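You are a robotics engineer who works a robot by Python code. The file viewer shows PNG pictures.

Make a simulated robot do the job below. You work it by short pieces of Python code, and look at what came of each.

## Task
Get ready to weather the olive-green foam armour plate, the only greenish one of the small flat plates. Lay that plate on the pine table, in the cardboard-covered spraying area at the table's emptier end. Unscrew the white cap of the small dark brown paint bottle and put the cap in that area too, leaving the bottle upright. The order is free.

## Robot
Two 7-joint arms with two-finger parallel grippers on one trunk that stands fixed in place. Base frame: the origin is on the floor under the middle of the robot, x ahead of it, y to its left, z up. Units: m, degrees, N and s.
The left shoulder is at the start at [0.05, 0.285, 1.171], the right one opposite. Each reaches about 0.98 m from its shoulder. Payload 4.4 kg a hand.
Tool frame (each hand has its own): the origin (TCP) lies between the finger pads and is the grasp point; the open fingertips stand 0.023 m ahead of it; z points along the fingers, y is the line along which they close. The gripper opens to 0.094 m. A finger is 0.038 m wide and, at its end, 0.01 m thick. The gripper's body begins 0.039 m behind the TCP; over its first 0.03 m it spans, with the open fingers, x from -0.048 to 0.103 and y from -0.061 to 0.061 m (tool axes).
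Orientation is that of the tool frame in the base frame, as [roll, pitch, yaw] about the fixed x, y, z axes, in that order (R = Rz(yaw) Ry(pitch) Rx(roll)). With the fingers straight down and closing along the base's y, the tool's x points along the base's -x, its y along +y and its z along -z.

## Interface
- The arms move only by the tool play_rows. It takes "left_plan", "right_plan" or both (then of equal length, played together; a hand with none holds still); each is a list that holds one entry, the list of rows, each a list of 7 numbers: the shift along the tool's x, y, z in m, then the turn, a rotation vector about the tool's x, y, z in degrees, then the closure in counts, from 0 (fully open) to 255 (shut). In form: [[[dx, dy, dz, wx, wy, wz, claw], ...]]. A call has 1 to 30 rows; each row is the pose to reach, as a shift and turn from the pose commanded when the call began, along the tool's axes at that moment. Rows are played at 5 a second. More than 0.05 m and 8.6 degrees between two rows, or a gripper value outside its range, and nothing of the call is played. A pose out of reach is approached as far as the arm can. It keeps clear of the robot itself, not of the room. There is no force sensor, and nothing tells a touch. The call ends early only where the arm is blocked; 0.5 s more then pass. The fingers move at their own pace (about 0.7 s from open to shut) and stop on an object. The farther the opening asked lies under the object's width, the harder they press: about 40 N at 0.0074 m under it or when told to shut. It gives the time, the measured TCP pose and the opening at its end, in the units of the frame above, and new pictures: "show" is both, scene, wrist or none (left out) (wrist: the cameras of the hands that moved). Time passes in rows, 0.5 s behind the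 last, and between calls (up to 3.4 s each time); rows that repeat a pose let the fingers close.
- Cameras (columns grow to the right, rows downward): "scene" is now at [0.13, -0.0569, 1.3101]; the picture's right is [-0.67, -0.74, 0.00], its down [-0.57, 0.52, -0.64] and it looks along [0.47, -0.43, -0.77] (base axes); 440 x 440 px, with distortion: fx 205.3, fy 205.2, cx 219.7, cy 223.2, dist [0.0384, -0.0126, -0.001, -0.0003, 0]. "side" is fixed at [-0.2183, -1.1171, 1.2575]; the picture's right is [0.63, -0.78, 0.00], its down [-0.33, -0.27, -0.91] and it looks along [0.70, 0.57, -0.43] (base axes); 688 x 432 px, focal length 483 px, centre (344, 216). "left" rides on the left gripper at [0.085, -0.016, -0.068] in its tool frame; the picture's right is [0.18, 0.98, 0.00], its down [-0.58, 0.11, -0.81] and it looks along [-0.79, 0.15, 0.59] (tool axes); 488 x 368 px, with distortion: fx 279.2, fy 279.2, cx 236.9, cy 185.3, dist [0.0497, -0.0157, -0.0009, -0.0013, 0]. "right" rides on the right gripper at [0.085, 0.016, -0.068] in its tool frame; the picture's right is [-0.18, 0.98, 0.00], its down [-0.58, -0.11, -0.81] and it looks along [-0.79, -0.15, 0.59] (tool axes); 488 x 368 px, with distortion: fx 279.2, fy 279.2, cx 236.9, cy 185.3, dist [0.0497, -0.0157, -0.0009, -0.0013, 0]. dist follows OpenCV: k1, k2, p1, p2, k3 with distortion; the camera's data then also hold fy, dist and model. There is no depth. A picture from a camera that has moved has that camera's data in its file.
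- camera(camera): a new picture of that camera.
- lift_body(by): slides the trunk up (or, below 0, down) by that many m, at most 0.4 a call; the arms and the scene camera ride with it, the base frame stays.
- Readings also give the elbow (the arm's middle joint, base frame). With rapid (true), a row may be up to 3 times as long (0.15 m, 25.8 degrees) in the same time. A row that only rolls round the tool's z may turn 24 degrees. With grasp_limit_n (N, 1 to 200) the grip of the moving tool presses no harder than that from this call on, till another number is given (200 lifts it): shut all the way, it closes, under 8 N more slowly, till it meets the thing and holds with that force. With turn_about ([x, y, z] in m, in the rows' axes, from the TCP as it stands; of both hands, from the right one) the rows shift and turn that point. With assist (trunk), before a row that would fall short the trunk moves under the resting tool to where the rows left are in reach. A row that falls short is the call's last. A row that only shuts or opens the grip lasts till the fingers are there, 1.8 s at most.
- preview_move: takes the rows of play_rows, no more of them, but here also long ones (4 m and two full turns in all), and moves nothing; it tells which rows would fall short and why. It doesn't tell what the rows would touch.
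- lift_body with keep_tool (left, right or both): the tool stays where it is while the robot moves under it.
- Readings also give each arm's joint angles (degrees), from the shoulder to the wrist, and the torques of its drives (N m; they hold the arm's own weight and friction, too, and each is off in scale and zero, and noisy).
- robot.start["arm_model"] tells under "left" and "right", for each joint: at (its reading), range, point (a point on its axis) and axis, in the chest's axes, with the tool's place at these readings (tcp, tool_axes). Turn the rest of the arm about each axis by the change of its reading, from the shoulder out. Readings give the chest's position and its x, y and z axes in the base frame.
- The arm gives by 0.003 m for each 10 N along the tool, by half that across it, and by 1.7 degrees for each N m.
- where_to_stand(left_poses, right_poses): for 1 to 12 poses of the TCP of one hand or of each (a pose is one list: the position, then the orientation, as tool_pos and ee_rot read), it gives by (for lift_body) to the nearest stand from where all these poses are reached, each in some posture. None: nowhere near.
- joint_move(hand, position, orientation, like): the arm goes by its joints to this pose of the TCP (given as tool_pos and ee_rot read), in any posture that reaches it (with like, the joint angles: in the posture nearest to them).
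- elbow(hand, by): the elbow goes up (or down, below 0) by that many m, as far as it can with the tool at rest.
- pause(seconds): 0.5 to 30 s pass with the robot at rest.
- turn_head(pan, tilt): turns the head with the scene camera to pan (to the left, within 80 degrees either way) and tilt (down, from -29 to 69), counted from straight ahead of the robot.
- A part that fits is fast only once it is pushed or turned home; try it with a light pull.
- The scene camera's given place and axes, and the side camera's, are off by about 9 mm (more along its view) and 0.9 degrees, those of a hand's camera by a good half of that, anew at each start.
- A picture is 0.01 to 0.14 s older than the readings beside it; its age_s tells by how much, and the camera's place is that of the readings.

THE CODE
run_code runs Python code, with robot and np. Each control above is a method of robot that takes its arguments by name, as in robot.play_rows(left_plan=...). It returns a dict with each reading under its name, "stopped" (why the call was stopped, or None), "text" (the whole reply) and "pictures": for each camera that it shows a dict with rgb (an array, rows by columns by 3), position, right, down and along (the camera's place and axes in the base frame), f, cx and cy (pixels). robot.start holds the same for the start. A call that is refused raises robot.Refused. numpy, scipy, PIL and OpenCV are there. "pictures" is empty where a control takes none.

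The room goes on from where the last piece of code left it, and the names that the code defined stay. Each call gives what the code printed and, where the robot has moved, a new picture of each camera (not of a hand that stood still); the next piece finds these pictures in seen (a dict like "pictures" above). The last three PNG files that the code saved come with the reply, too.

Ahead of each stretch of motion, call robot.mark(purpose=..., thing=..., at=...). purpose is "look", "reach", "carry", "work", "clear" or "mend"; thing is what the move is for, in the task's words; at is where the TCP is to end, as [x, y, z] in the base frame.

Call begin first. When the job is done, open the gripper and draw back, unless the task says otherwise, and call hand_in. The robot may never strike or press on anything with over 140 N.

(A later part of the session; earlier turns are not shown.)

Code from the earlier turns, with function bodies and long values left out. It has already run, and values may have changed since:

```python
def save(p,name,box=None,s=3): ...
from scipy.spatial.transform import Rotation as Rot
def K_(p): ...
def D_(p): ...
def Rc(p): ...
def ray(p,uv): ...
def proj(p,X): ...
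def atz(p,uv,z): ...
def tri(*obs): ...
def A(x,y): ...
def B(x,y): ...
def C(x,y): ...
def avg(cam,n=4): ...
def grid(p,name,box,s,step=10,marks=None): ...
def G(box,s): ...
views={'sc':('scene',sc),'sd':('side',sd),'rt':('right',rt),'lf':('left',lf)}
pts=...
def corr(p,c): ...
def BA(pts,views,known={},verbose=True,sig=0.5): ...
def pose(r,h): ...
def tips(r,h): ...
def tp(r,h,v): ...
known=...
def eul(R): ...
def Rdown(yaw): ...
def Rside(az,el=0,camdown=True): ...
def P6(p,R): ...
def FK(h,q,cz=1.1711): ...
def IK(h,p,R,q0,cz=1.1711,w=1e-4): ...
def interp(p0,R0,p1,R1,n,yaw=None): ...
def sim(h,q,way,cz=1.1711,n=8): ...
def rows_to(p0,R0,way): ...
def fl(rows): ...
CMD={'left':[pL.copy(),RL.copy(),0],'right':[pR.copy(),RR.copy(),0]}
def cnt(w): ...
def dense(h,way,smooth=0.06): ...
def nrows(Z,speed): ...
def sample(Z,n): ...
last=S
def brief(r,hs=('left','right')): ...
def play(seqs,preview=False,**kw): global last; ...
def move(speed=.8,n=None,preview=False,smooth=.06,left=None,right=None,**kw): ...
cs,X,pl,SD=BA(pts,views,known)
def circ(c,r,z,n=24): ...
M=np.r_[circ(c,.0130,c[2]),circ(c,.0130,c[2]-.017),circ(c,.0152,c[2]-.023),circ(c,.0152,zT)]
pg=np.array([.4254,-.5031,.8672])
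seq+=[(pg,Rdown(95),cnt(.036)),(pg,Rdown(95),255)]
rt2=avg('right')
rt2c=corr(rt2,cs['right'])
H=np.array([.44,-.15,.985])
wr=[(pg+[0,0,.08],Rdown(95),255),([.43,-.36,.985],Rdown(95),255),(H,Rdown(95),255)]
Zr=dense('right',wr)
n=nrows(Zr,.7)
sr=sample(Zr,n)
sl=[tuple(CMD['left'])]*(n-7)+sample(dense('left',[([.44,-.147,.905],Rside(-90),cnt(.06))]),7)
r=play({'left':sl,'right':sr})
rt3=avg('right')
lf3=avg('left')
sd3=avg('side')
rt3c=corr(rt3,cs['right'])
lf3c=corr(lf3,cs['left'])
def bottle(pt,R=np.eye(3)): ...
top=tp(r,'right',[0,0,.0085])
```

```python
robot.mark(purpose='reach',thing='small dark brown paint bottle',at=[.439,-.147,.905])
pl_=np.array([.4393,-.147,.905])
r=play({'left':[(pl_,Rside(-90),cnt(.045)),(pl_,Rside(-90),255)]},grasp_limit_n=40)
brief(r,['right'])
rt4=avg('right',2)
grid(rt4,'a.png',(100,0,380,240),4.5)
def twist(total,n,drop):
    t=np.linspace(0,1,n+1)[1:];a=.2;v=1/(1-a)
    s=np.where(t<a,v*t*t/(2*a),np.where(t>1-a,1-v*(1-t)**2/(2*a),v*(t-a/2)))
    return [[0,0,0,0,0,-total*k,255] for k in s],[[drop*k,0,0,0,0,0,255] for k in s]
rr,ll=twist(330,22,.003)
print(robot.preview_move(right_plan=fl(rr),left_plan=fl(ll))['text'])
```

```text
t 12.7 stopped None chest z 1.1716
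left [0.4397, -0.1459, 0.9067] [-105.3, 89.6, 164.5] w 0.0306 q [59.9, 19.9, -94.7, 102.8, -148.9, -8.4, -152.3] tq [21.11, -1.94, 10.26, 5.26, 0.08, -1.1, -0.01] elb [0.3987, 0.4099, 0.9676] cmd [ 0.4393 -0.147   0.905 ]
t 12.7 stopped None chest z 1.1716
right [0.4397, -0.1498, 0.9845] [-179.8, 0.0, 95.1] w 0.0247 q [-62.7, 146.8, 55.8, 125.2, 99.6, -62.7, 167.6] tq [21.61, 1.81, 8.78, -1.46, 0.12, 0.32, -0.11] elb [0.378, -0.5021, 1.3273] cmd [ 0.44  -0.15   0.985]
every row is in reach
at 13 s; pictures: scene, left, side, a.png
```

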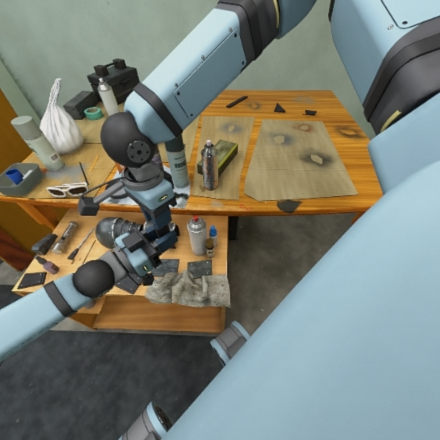

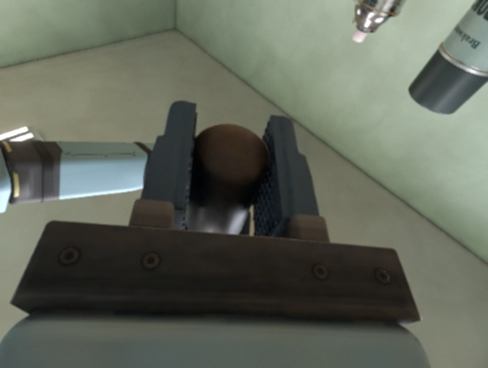

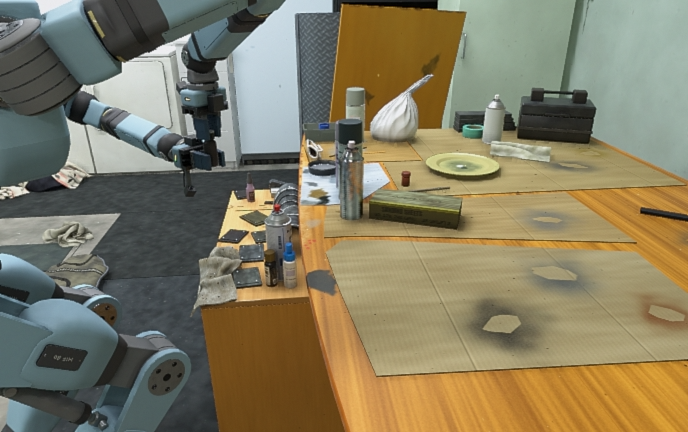

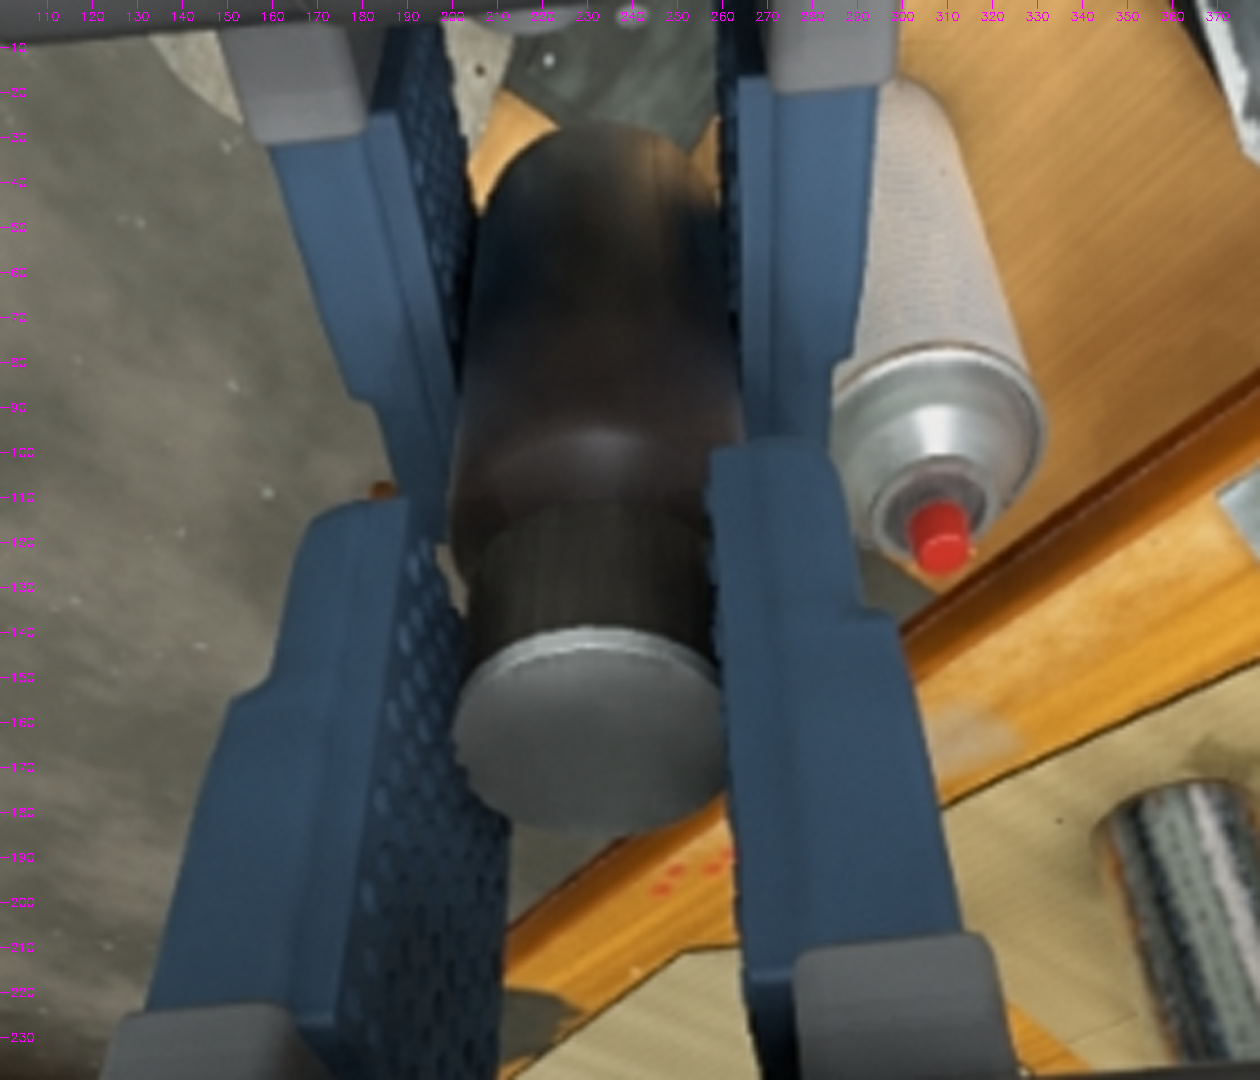

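```python
def raw(**plans):
    global last
    r=robot.play_rows(**{h+'_plan':fl(v) for h,v in plans.items()});last=r
    for h,v in plans.items():
        p,R,c=CMD[h];w=np.array(v[-1],float)
        CMD[h]=[p+R@w[:3],R@Rot.from_rotvec(np.radians(w[3:6])).as_matrix(),w[6]]
        if r['stopped']: CMD[h][:2]=pose(r,h)
    if r['stopped']: print(r['text'])
    brief(r);return r
robot.mark(purpose='work',thing='white cap of the small dark brown paint bottle',at=[.44,-.15,.985])
r=raw(right=rr,left=ll)
rt5=avg('right',3);sd5=avg('side')
grid(rt5,'a.png',(100,0,380,240),4.5)
grid(sd5,'c.png',(170,70,290,200),8)
```

```text
t 17.4 stopped None chest z 1.1696
left [0.4389, -0.1476, 0.9037] [-106.5, 89.7, 163.3] w 0.0306 q [59.8, 19.8, -94.7, 102.8, -148.9, -8.3, -152.3] tq [21.16, -3.38, 11.56, 7.04, 0.03, -1.65, -0.17] elb [0.3957, 0.4081, 0.9657] cmd [ 0.4393 -0.147   0.902 ]
right [0.4396, -0.1502, 0.9844] [-180.0, 0.3, 64.9] w 0.0247 q [-66.5, 144.7, 60.4, 125.2, 97.8, -67.1, -161.6] tq [21.07, 1.62, 7.59, -2.01, -0.2, 0.25, -0.27] elb [0.3779, -0.5131, 1.3006] cmd [ 0.44  -0.15   0.985]
at 17 s; pictures: scene, right, left, side, a.png, c.png
```

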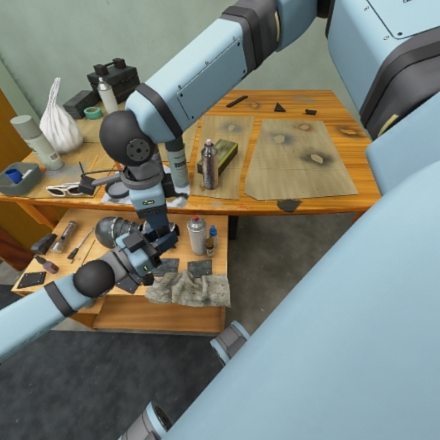

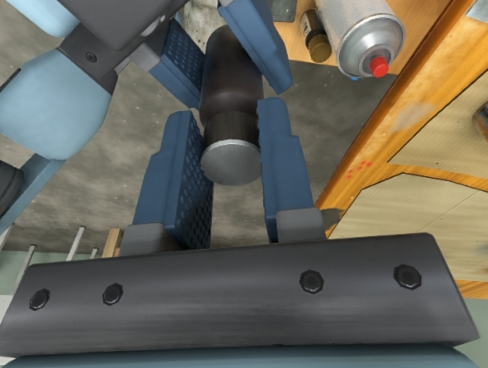

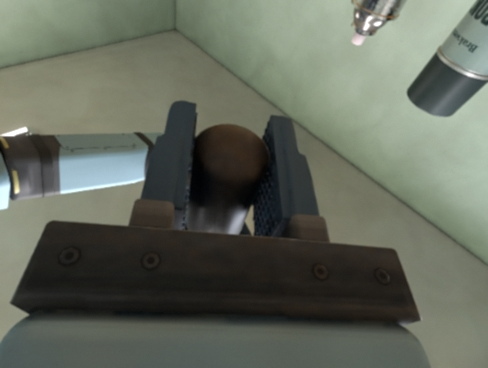

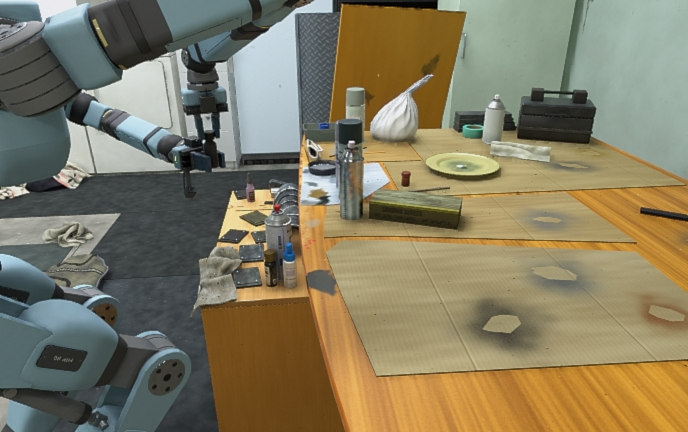

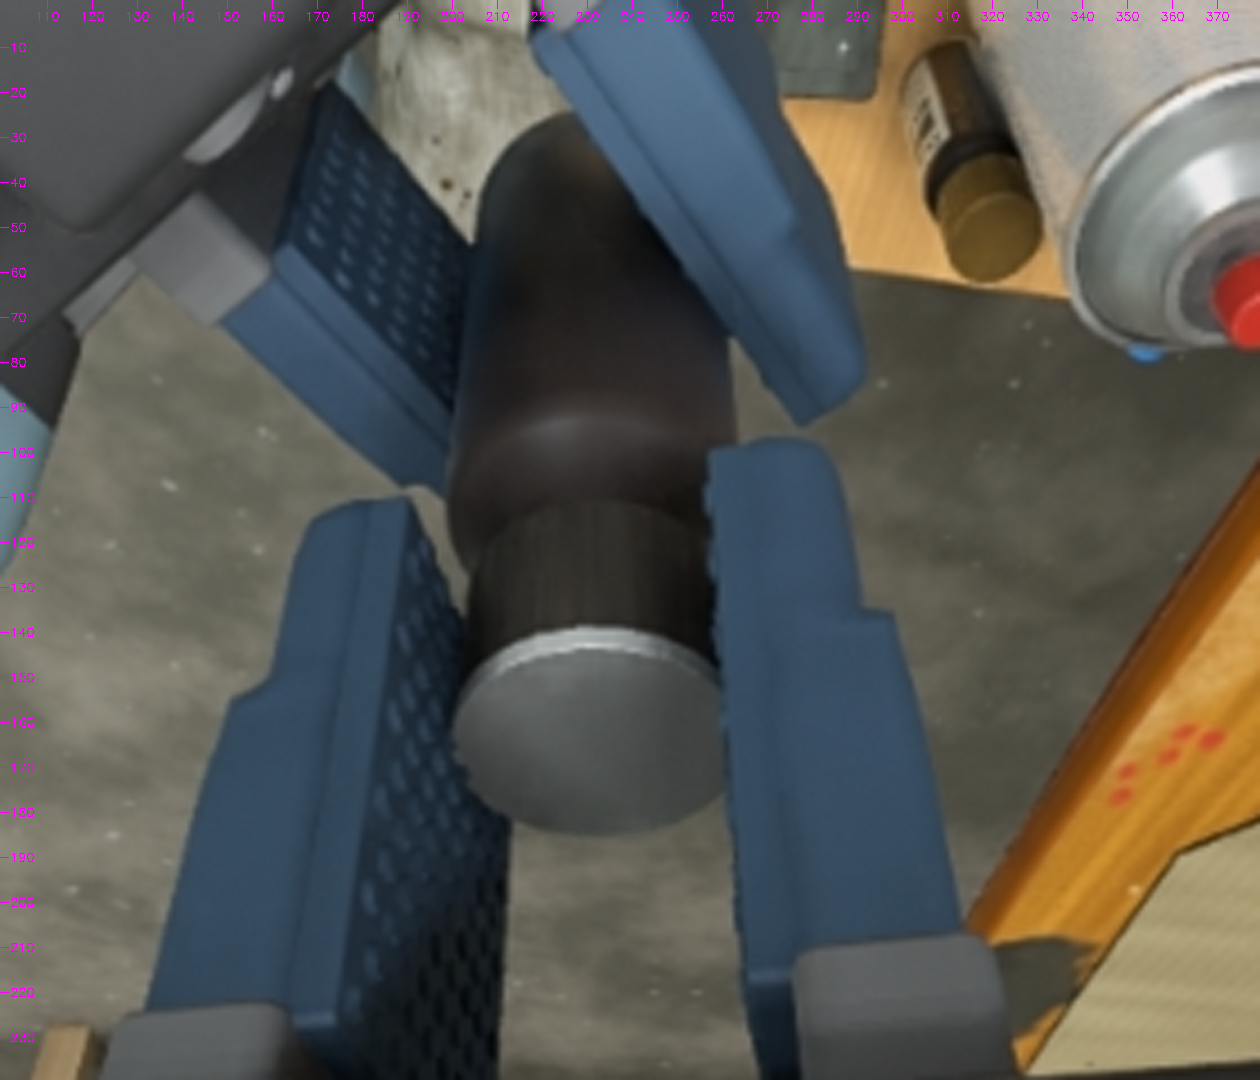

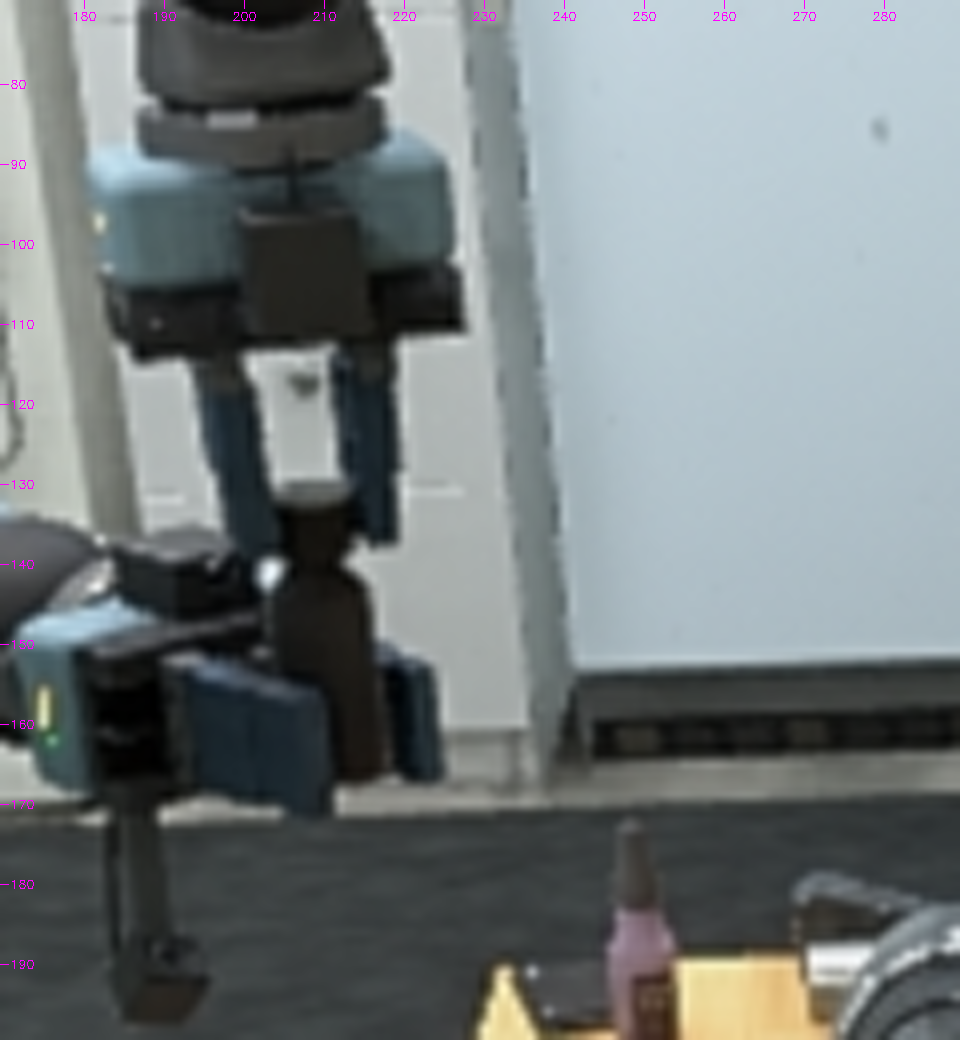

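```python
robot.mark(purpose='work',thing='white cap of the small dark brown paint bottle',at=[.44,-.15,.990])
r=raw(right=[[0,0,-.0025,0,0,0,255],[0,0,-.005,0,0,0,255]])
rt6=avg('right',3);sd6=avg('side')
grid(rt6,'a.png',(100,0,380,240),4.5)
grid(sd6,'c.png',(170,70,290,200),8)
```

```text
t 18.1 stopped None chest z 1.1696
left [0.4388, -0.1476, 0.9042] [-108.6, 89.6, 161.2] w 0.0306 q [59.8, 19.8, -94.7, 102.9, -148.9, -8.2, -152.3] tq [20.36, -2.92, 9.76, 6.33, 0.0, -1.39, -0.09] elb [0.3979, 0.4093, 0.9639] cmd [ 0.4393 -0.147   0.902 ]
right [0.4395, -0.15, 0.9893] [-179.9, 0.3, 64.8] w 0.0247 q [-66.0, 144.6, 60.7, 125.2, 98.4, -67.4, -161.8] tq [22.81, 1.27, 8.43, -1.35, -0.22, 0.28, -0.37] elb [0.3753, -0.5142, 1.3037] cmd [ 0.44 -0.15  0.99]
at 18 s; pictures: scene, right, side, a.png, c.png
```

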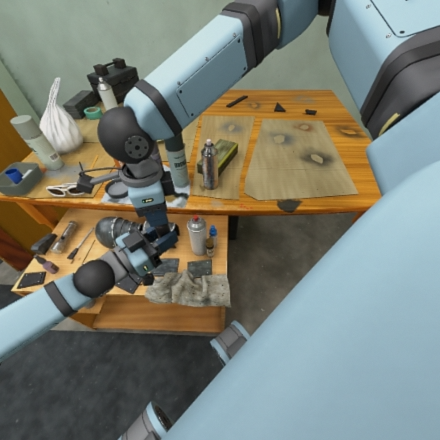

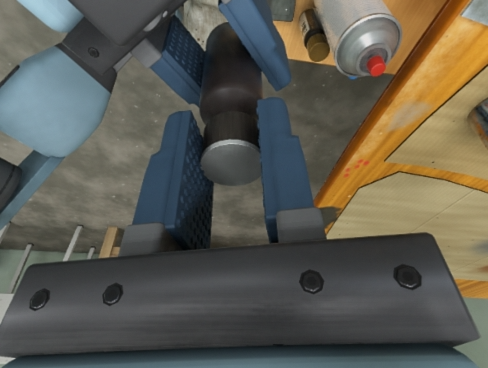

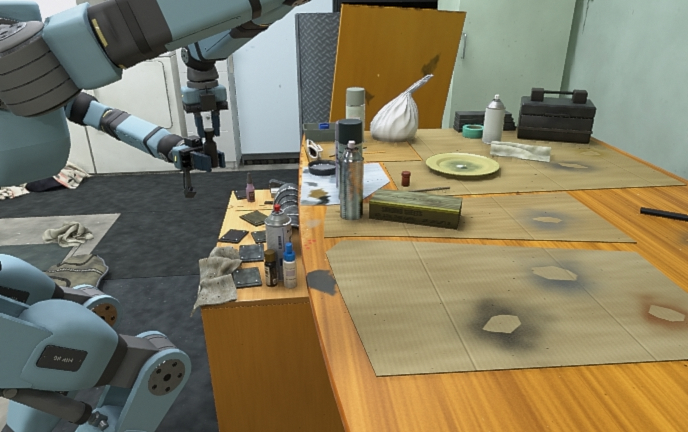

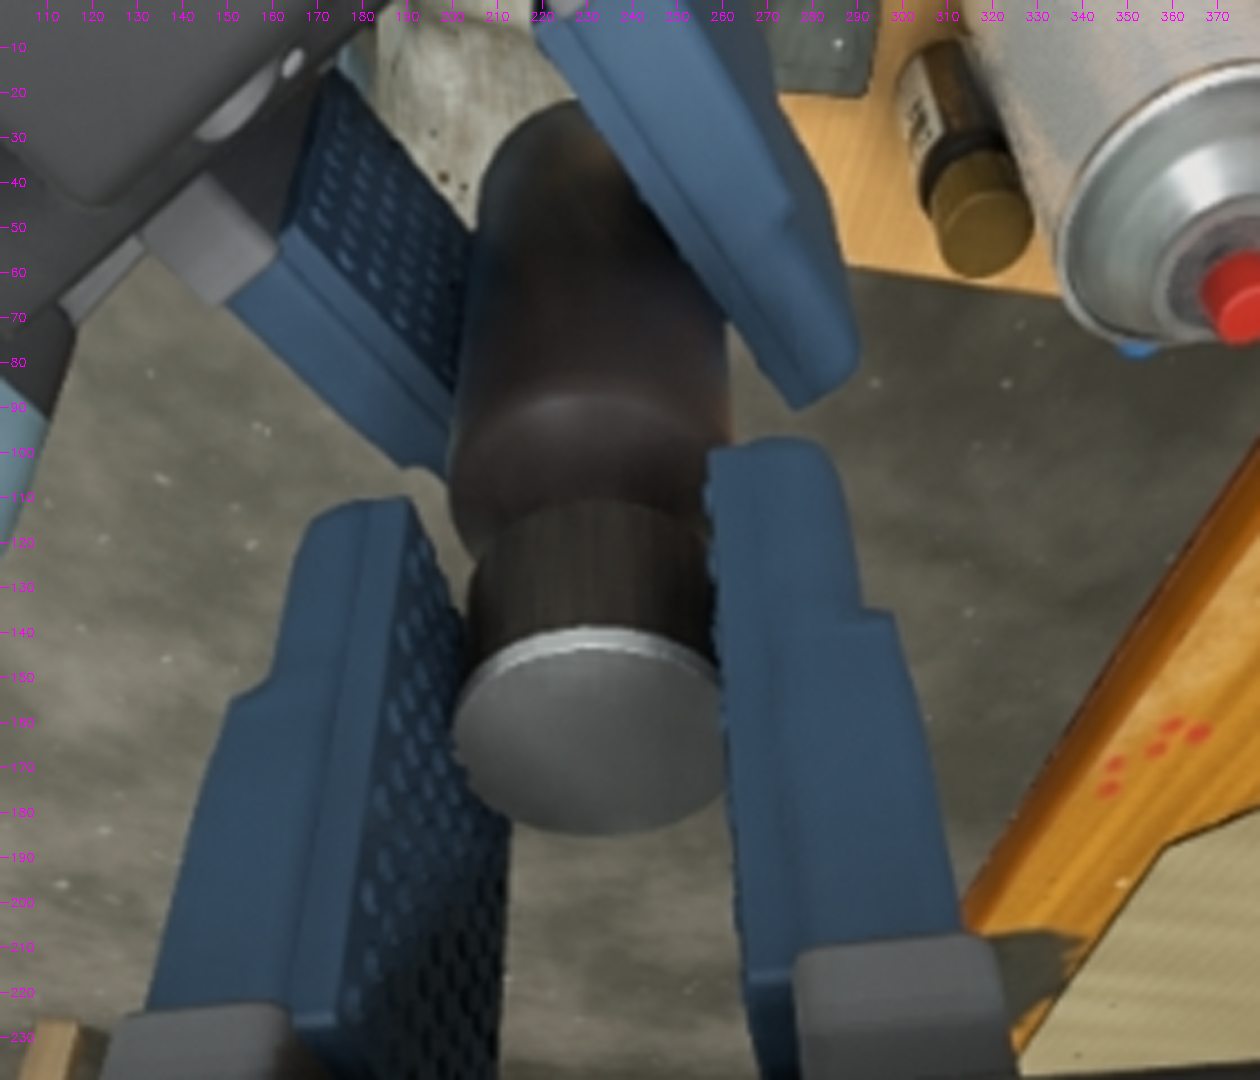

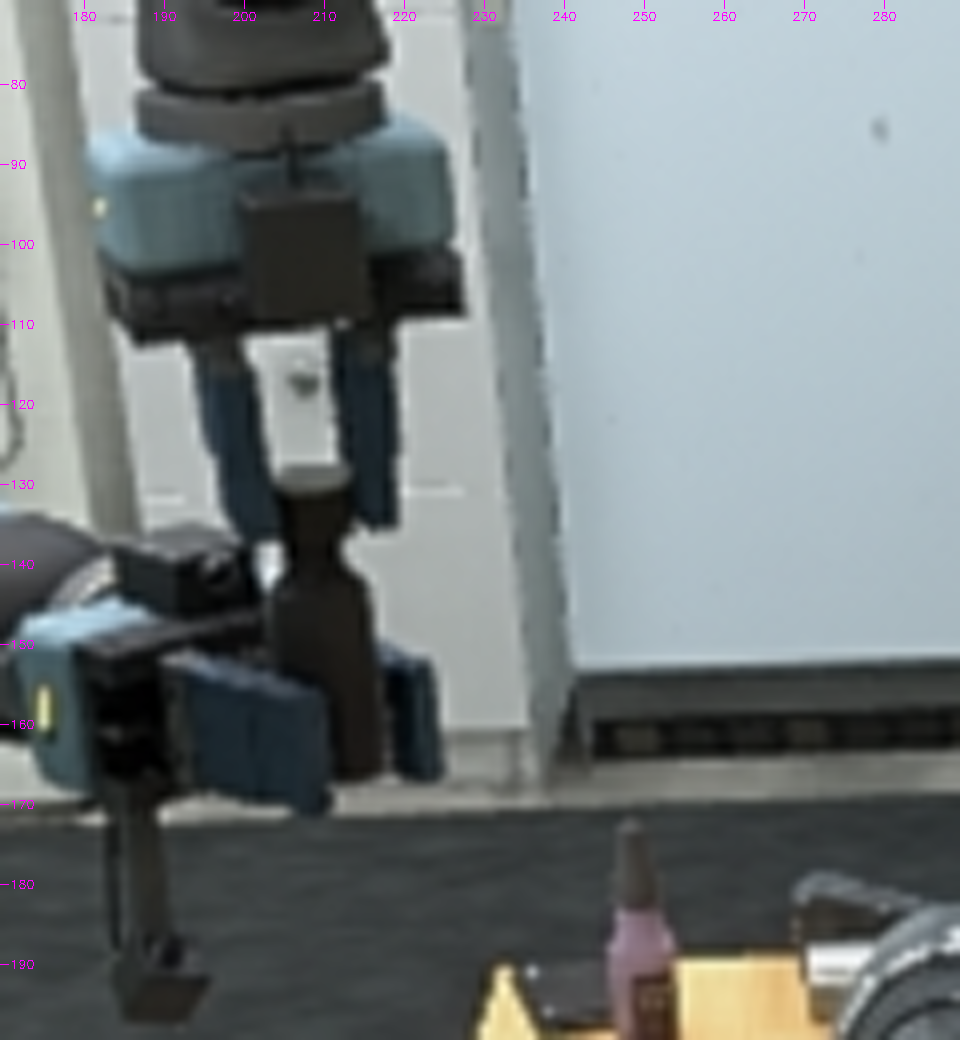

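```python
sc2=avg('scene');sc2c=corr(sc2,cs['scene'])
grid(sc2c,'a.png',(230,100,380,220),8)
grid(rt2,'b.png',(330,20,480,130),8)
grid(rt6,'c.png',(330,130,488,240),8)
```

```text
at 18 s; pictures: a.png, b.png, c.png
```

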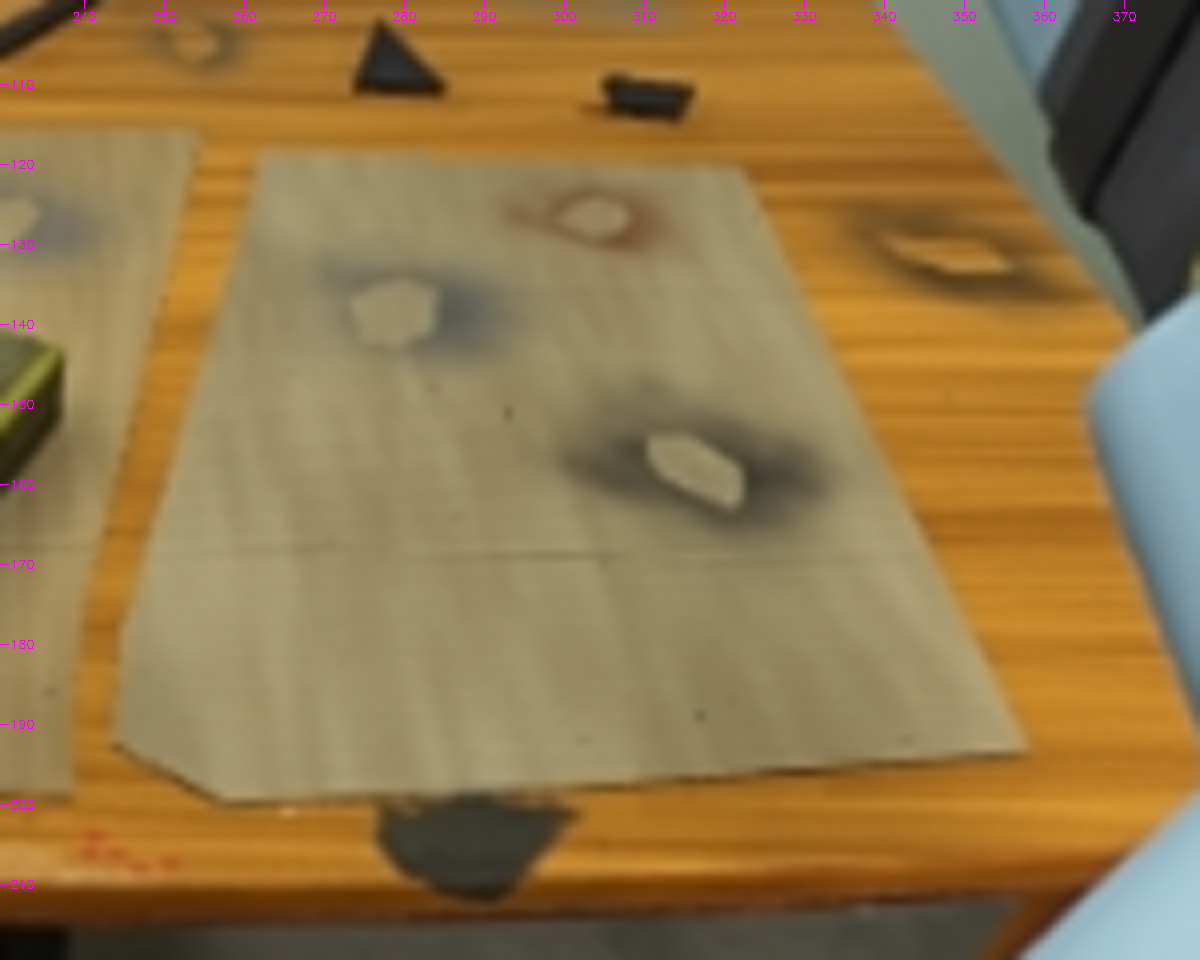

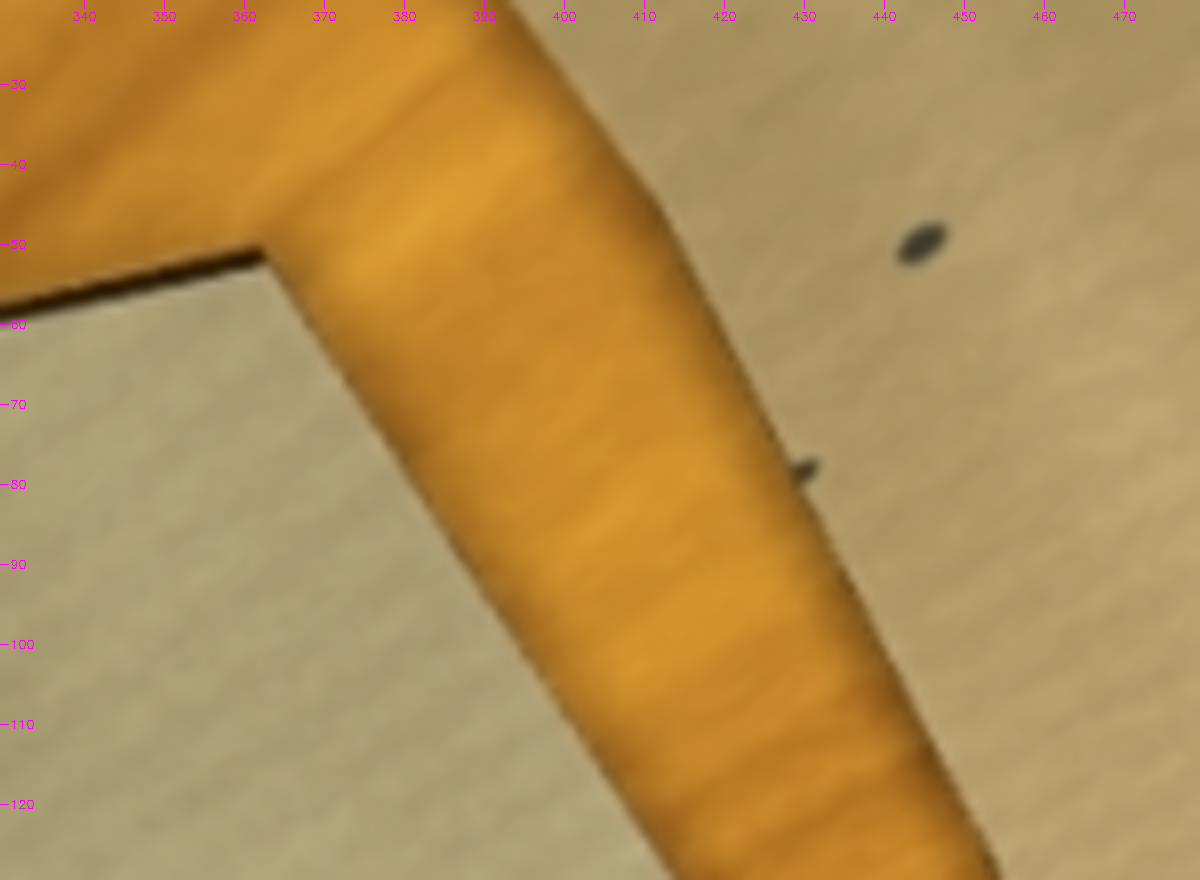

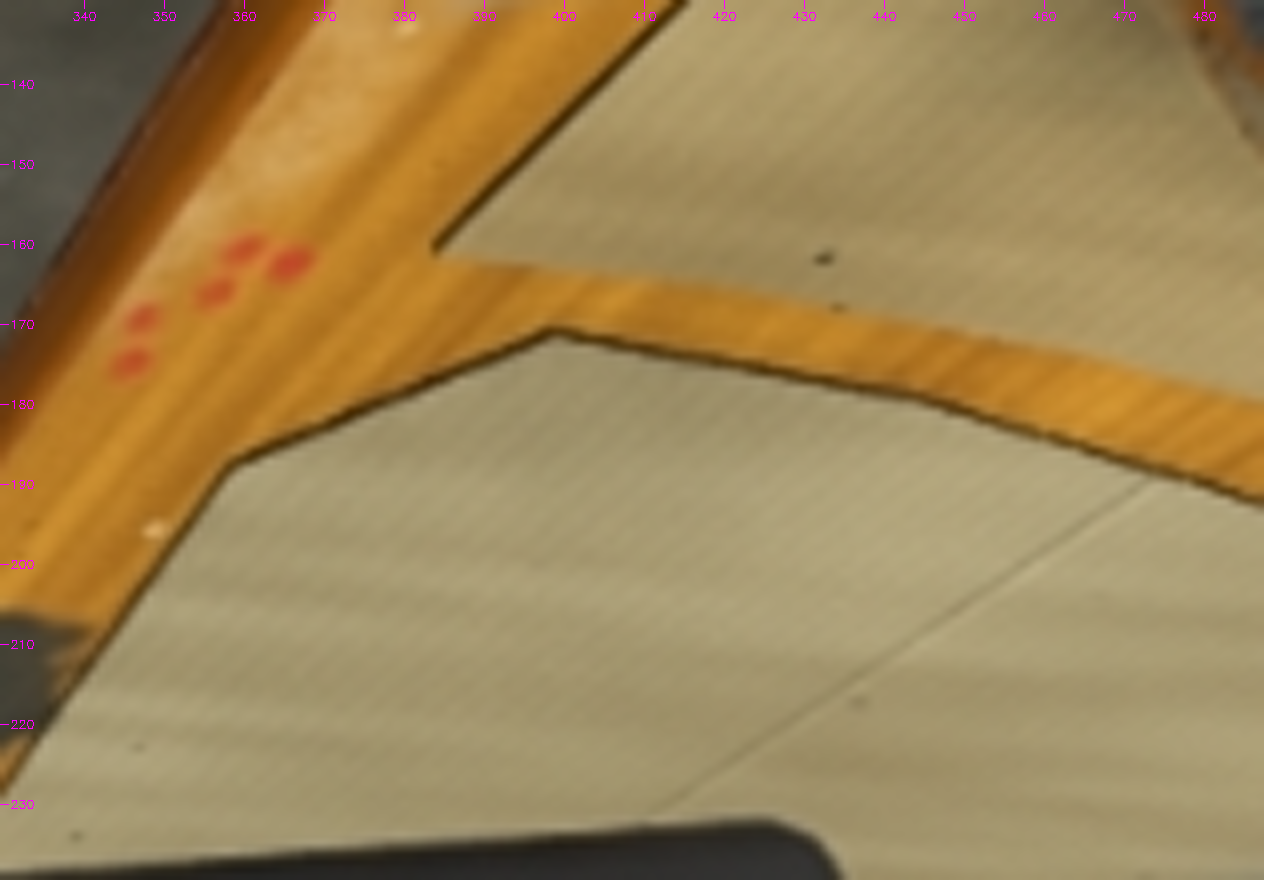

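```python
g2_=G((330,20),8);g6=G((330,130),8);gs=G((230,100),8)
views['rt2']=('right',rt2);views['rt6']=('right',rt6)
pts['cb2'][1]['rt2']=g2_(268,261);pts['dot2'][1]['rt2']=g2_(922,244)
pts['cb2'][1]['rt6']=g6(553,336);pts['dot2'][1]['rt6']=g6(823,259);pts['cb6'][1]['rt6']=g6(437,254)
pts['rd1'][1]['rt6']=g6(130,363);pts['rd2'][1]['rt6']=g6(142,318)
pts['rd1']=(None,pts['rd1'][1]);pts['rd2']=(None,pts['rd2'][1])
cs,X,pl,SD=BA(pts,views,known)
for n in ['cap','cb2','dot2','cb6','rd1','rd2','g1','g2']: print(n,X[n].round(4),SD[n].round(4))
sc2c=corr(sc2,cs['scene'])
sheet=np.array([atz(sc2c,gs(*u),pl[0]) for u in [(115,745),(225,800),(1031,751),(744,168),(261,150)]]);print(sheet.round(3))
capxy=np.array([.53,-.79])
p0=CMD['right'][0];R0=CMD['right'][1]
wr=[(p0+[0,0,.05],R0,255),([.46,-.40,1.03],Rdown(0),255),([.53,-.78,.90],Rdown(-90),255),([.53,-.79,.815],Rdown(-90),255)]
Z=dense('right',wr,.03);print(nrows(Z,.9))
sr=sample(Z,min(27,nrows(Z,.9)))+[(np.array([.53,-.79,z]),Rdown(-90),255) for z in (.808,.8025)]
play({'right':sr},preview=True)
print(np.round([np.r_[s[0],eul(s[1])[2]] for s in sr],3))
```

```text
planes [0.7777 0.6006 0.6074] [0.0011 0.0028 0.0018]
scene [-4.2  2.8  0.2] [ 0.46  0.08 -0.18]
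side [-10.9  -2.7  -2.1] [-0.84  0.11 -0.17]
right [ 0.5 -1.2  3.8] [-0.38 -0.45 -0.09]
left [ 2.5 -1.1 -7.1] [-0.33 -0.35 -0.29]
big [('cb2', 'rt1', array([-0.5,  1.2])), ('dot2', 'rt1', array([-0.6,  1. ])), ('cb2', 'rt2', array([ 0.5, -2.1])), ('dot2', 'rt2', array([ 1. , -1.6])), ('rt2', 'rt', array([-1.5, -1.2])), ('rt3', 'rt', array([-1. , -0.5])), ('rt4', 'rt', array([-1.1, -0.8])), ('lf2', 'lf', array([-1.1, -2.4])), ('r11', 'rt1', array([2.6, 2.6])), ('r13', 'rt1', array([-1.2,  4. ]))]
cap [ 0.4247 -0.5026  0.8597] [0.0003 0.0005 0.0007]
cb2 [ 0.4973 -0.5082  0.7778] [0.0004 0.0006 0.0012]
dot2 [ 0.542  -0.5121  0.7781] [0.0006 0.0005 0.0011]
cb6 [ 0.4857 -0.4684  0.7775] [0.0006 0.0007 0.0012]
rd1 [ 0.4292 -0.4722  0.7748] [0.0006 0.0006 0.0012]
rd2 [ 0.4356 -0.4594  0.7745] [0.0006 0.0006 0.0011]
g1 [0.7356 0.0577 0.6073] [0.002  0.0018 0.002 ]
g2 [ 0.7247 -0.0084  0.6074] [0.0019 0.0017 0.002 ]
[[ 0.497 -0.507  0.778]
 [ 0.437 -0.517  0.778]
 [ 0.207 -0.812  0.778]
 [ 0.6   -1.232  0.778]
 [ 0.843 -1.019  0.778]]
31
29 rows: right hand would fall short: row 28, 29 (row 28: joint 1 at its end (1 is at the shoulder); short by 0.009 m and 0.0 degrees; another posture of the arm reaches the last pose; with assist the robot looks for a place from which the rows are in reach)
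[[  0.44   -0.15    0.993  64.93 ]
 [  0.44   -0.151   1.003  64.68 ]
 [  0.44   -0.154   1.018  63.97 ]
 [  0.441  -0.162   1.032  61.83 ]
 [  0.442  -0.18    1.038  57.13 ]
 [  0.445  -0.207   1.038  50.14 ]
 [  0.447  -0.24    1.036  41.71 ]
 [  0.45   -0.273   1.035  32.91 ]
 [  0.453  -0.307   1.034  24.11 ]
 [  0.455  -0.341   1.032  15.31 ]
 [  0.458  -0.375   1.031   6.5  ]
 [  0.462  -0.41    1.025  -2.3  ]
 [  0.469  -0.447   1.014 -11.1  ]
 [  0.475  -0.484   1.001 -19.9  ]
 [  0.482  -0.521   0.989 -28.71 ]
 [  0.489  -0.558   0.976 -37.51 ]
 [  0.496  -0.596   0.963 -46.32 ]
 [  0.503  -0.633   0.95  -55.12 ]
 [  0.51   -0.67    0.938 -63.92 ]
 [  0.517  -0.707   0.925 -72.73 ]
 [  0.523  -0.742   0.912 -81.05 ]
 [  0.528  -0.768   0.896 -86.93 ]
 [  0.529  -0.781   0.873 -89.34 ]
 [  0.53   -0.786   0.849 -89.89 ]
 [  0.53   -0.788   0.83  -89.98 ]
 [  0.53   -0.79    0.819 -90.   ]
 [  0.53   -0.79    0.815 -90.   ]
 [  0.53   -0.79    0.808 -90.   ]
 [  0.53   -0.79    0.802 -90.   ]]
at 18 s; pictures: scene, side
```

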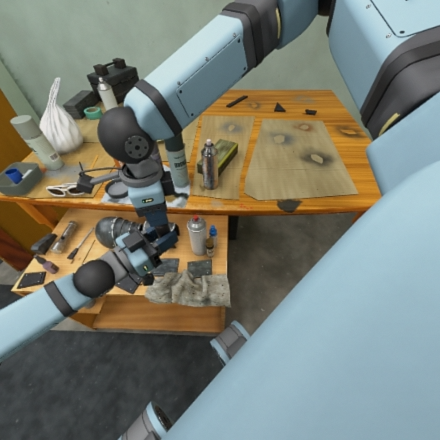

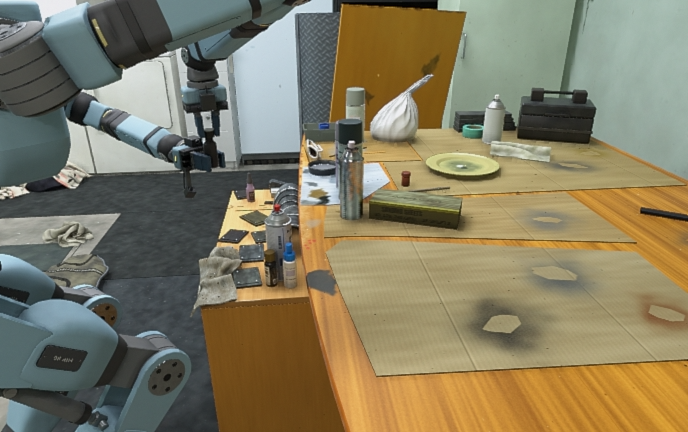

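```python
for capxy in ([.51,-.775],[.50,-.76],[.48,-.75]):
    x,y=capxy
    wr=[(p0+[0,0,.05],R0,255),([.455,-.40,1.03],Rdown(0),255),([x,y+.01,.90],Rdown(-90),255),([x,y,.815],Rdown(-90),255)]
    Z=dense('right',wr,.03)
    sr=sample(Z,27)+[(np.array([x,y,z]),Rdown(-90),255) for z in (.808,.803)]
    t=play({'right':sr[:-1]+[(np.array([x,y,.793]),Rdown(-90),255)]},preview=True)['text']
    if 'every row' in t: break
print(capxy)
if 'every row' in t:
    robot.mark(purpose='carry',thing='white cap',at=[x,y,.803])
    r=play({'right':sr})
    rt7=avg('right',3);sd7=avg('side')
    grid(rt7,'a.png',(100,0,380,240),4.5)
    u=proj(corr(sd7,cs['side']),[x,y,.79])[0].astype(int)
    grid(sd7,'b.png',(u[0]-45,u[1]-50,u[0]+45,u[1]+30),12,marks=proj(corr(sd7,cs['side']),circ([x,y],.013,pl[0])))
```

```text
29 rows: every row is in reach
[0.51, -0.775]
Traceback (most recent call last):
  File "code22", line 12, in <module>
    r=play({'right':sr})
  File "code11", line 37, in play
    r=robot.play_rows(**args,**kw);last=r
Refused: row 8 steps farther than a row can; nothing moved
at 18 s; pictures: scene, side
```

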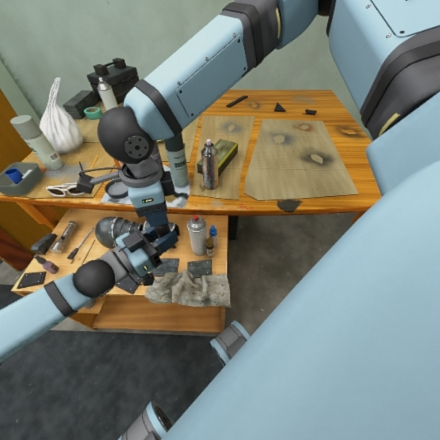

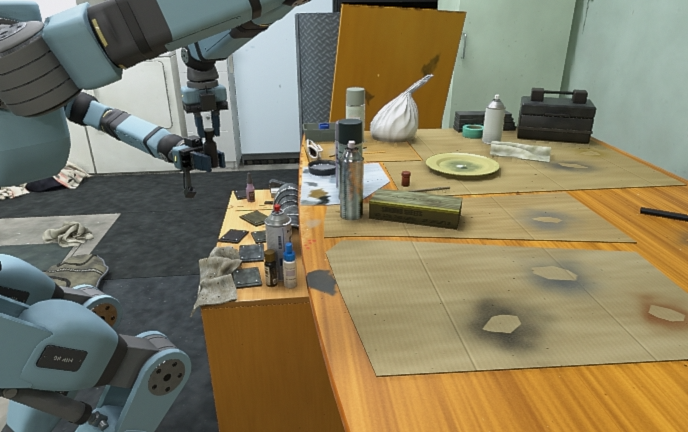

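```python
def steps(h,seq):
    P=[tuple(CMD[h])]+list(seq)
    return max(np.linalg.norm(b[0]-a[0]) for a,b in zip(P,P[1:])).round(4),max(np.degrees(Rot.from_matrix(b[1]@a[1].T).magnitude()) for a,b in zip(P,P[1:])).round(2)
wr=[(p0+[0,0,.05],R0,255),([.455,-.40,1.03],Rdown(0),255),([x,y+.01,.90],Rdown(-90),255),([x,y,.803],Rdown(-90),255)]
sr=sample(dense('right',wr,.03),30);print(steps('right',sr))
t=play({'right':sr},preview=True)['text']
if 'every row' in t:
    robot.mark(purpose='carry',thing='white cap',at=[x,y,.803])
    r=play({'right':sr})
    rt7=avg('right',3);sd7=avg('side')
    grid(rt7,'a.png',(100,0,380,240),4.5)
    u=proj(corr(sd7,cs['side']),[x,y,.79])[0].astype(int)
    grid(sd7,'b.png',(u[0]-45,u[1]-50,u[0]+45,u[1]+30),12,marks=proj(corr(sd7,cs['side']),circ([x,y],.013,pl[0])))
```

```text
(np.float64(0.0349), np.float64(8.02))
30 rows: every row is in reach
t 24.6 stopped None chest z 1.1724
right [0.5086, -0.7753, 0.8046] [-179.9, -0.2, -90.2] w 0.0247 q [-66.6, 115.2, 14.7, 68.0, 128.0, -47.5, -108.5] tq [18.23, 9.45, 4.27, -4.61, -0.15, 0.21, -0.18] elb [0.2286, -0.6628, 1.2266] cmd [ 0.51  -0.775  0.803]
at 25 s; pictures: scene, right, left, side, a.png, b.png
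```

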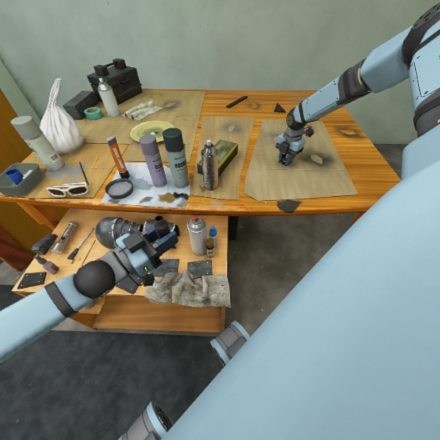

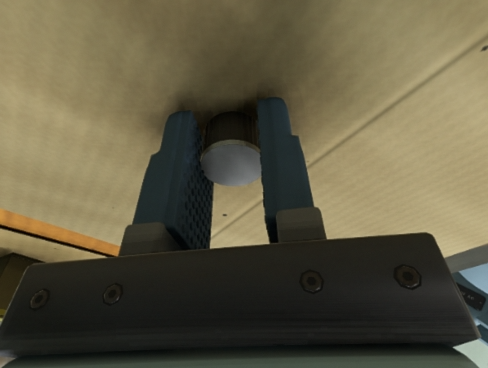

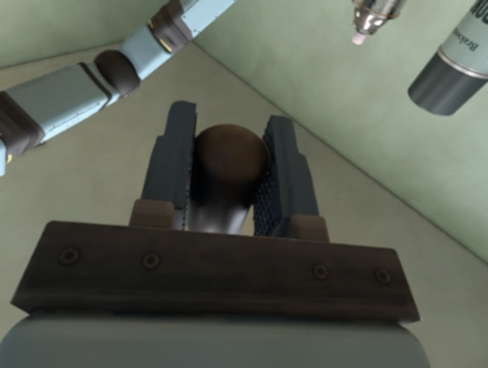

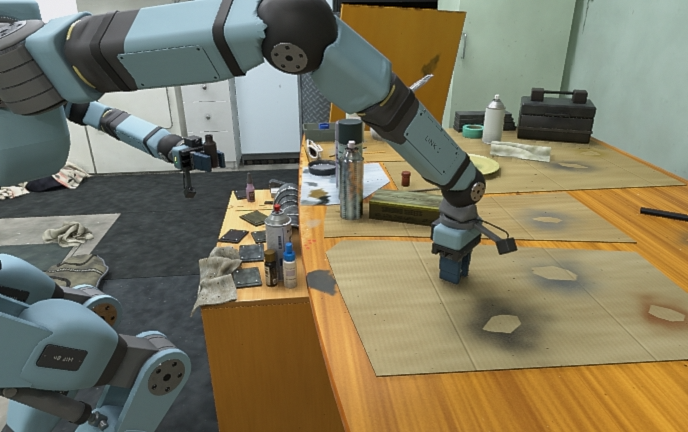

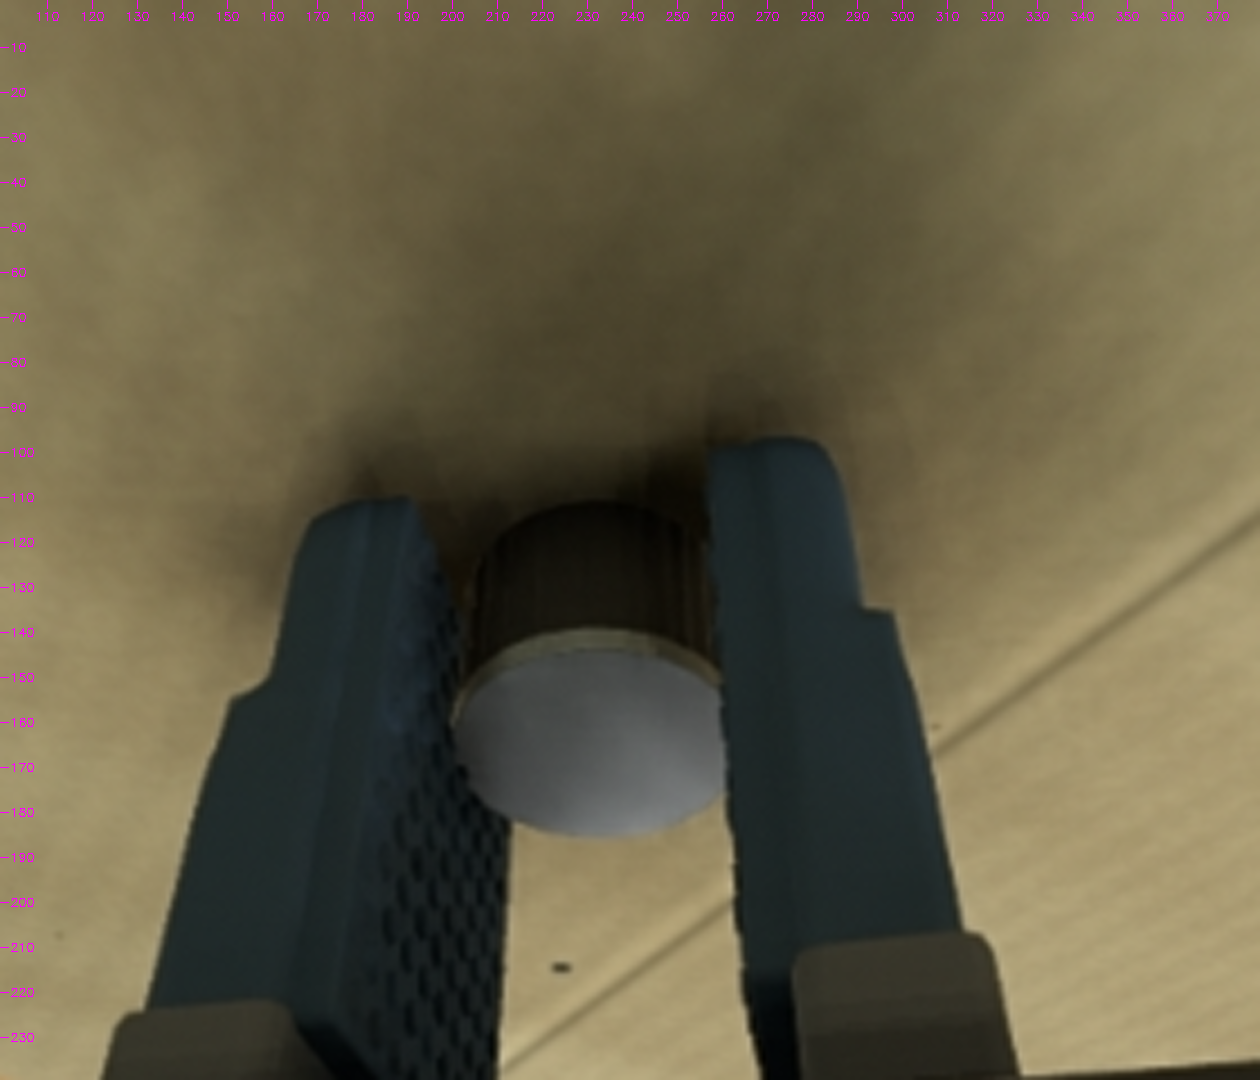

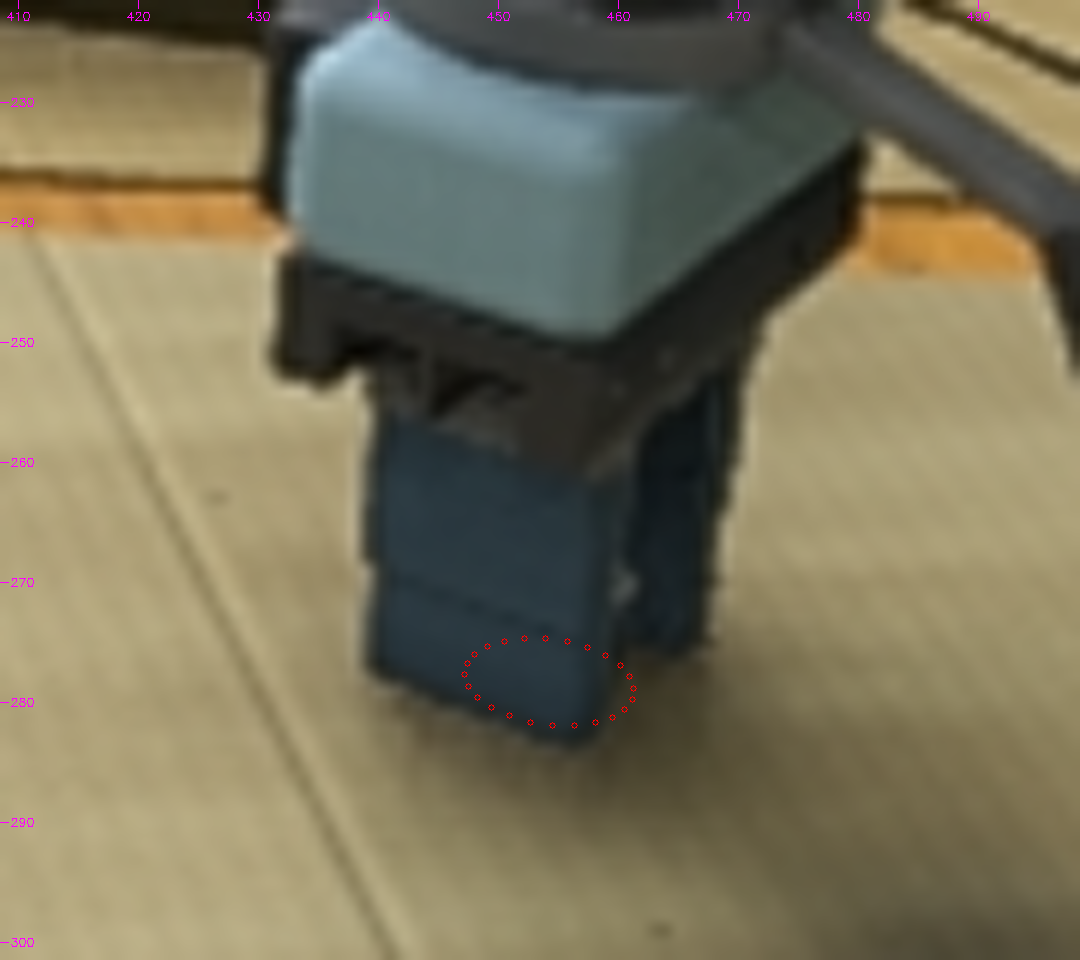

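```python
pc0=CMD['right'][0].copy();Rr=Rdown(-90);c5=cnt(.052)
G2=np.array([.4398,-.150,.9525])
keep=list(CMD['right'])
CMD['right'][2]=c5
wr=[(pc0+[0,0,.07],Rr,c5),([.44,-.50,.99],Rr,c5),([.44,-.19,1.035],Rr,c5),(G2+[0,0,.075],Rr,c5),(G2,Rr,c5)]
Z=dense('right',wr,.02);sr=sample(Z,nrows(Z,.85));print(steps('right',sr))
play({'right':sr},preview=True)
print(np.round([s[0] for s in sr],3))
CMD['right']=keep
```

```text
(np.float64(0.0413), np.float64(0.0))
26 rows: every row is in reach
[[ 0.51  -0.775  0.806]
 [ 0.51  -0.775  0.816]
 [ 0.51  -0.775  0.832]
 [ 0.51  -0.774  0.854]
 [ 0.507 -0.763  0.875]
 [ 0.5   -0.734  0.89 ]
 [ 0.49  -0.698  0.906]
 [ 0.481 -0.661  0.921]
 [ 0.472 -0.624  0.937]
 [ 0.462 -0.587  0.953]
 [ 0.453 -0.55   0.969]
 [ 0.444 -0.513  0.984]
 [ 0.44  -0.474  0.994]
 [ 0.44  -0.433  1.   ]
 [ 0.44  -0.392  1.006]
 [ 0.44  -0.351  1.012]
 [ 0.44  -0.311  1.017]
 [ 0.44  -0.27   1.023]
 [ 0.44  -0.229  1.029]
 [ 0.44  -0.189  1.033]
 [ 0.44  -0.159  1.025]
 [ 0.44  -0.15   1.003]
 [ 0.44  -0.15   0.981]
 [ 0.44  -0.15   0.965]
 [ 0.44  -0.15   0.956]
 [ 0.44  -0.15   0.953]]
at 25 s; pictures: scene, side
```

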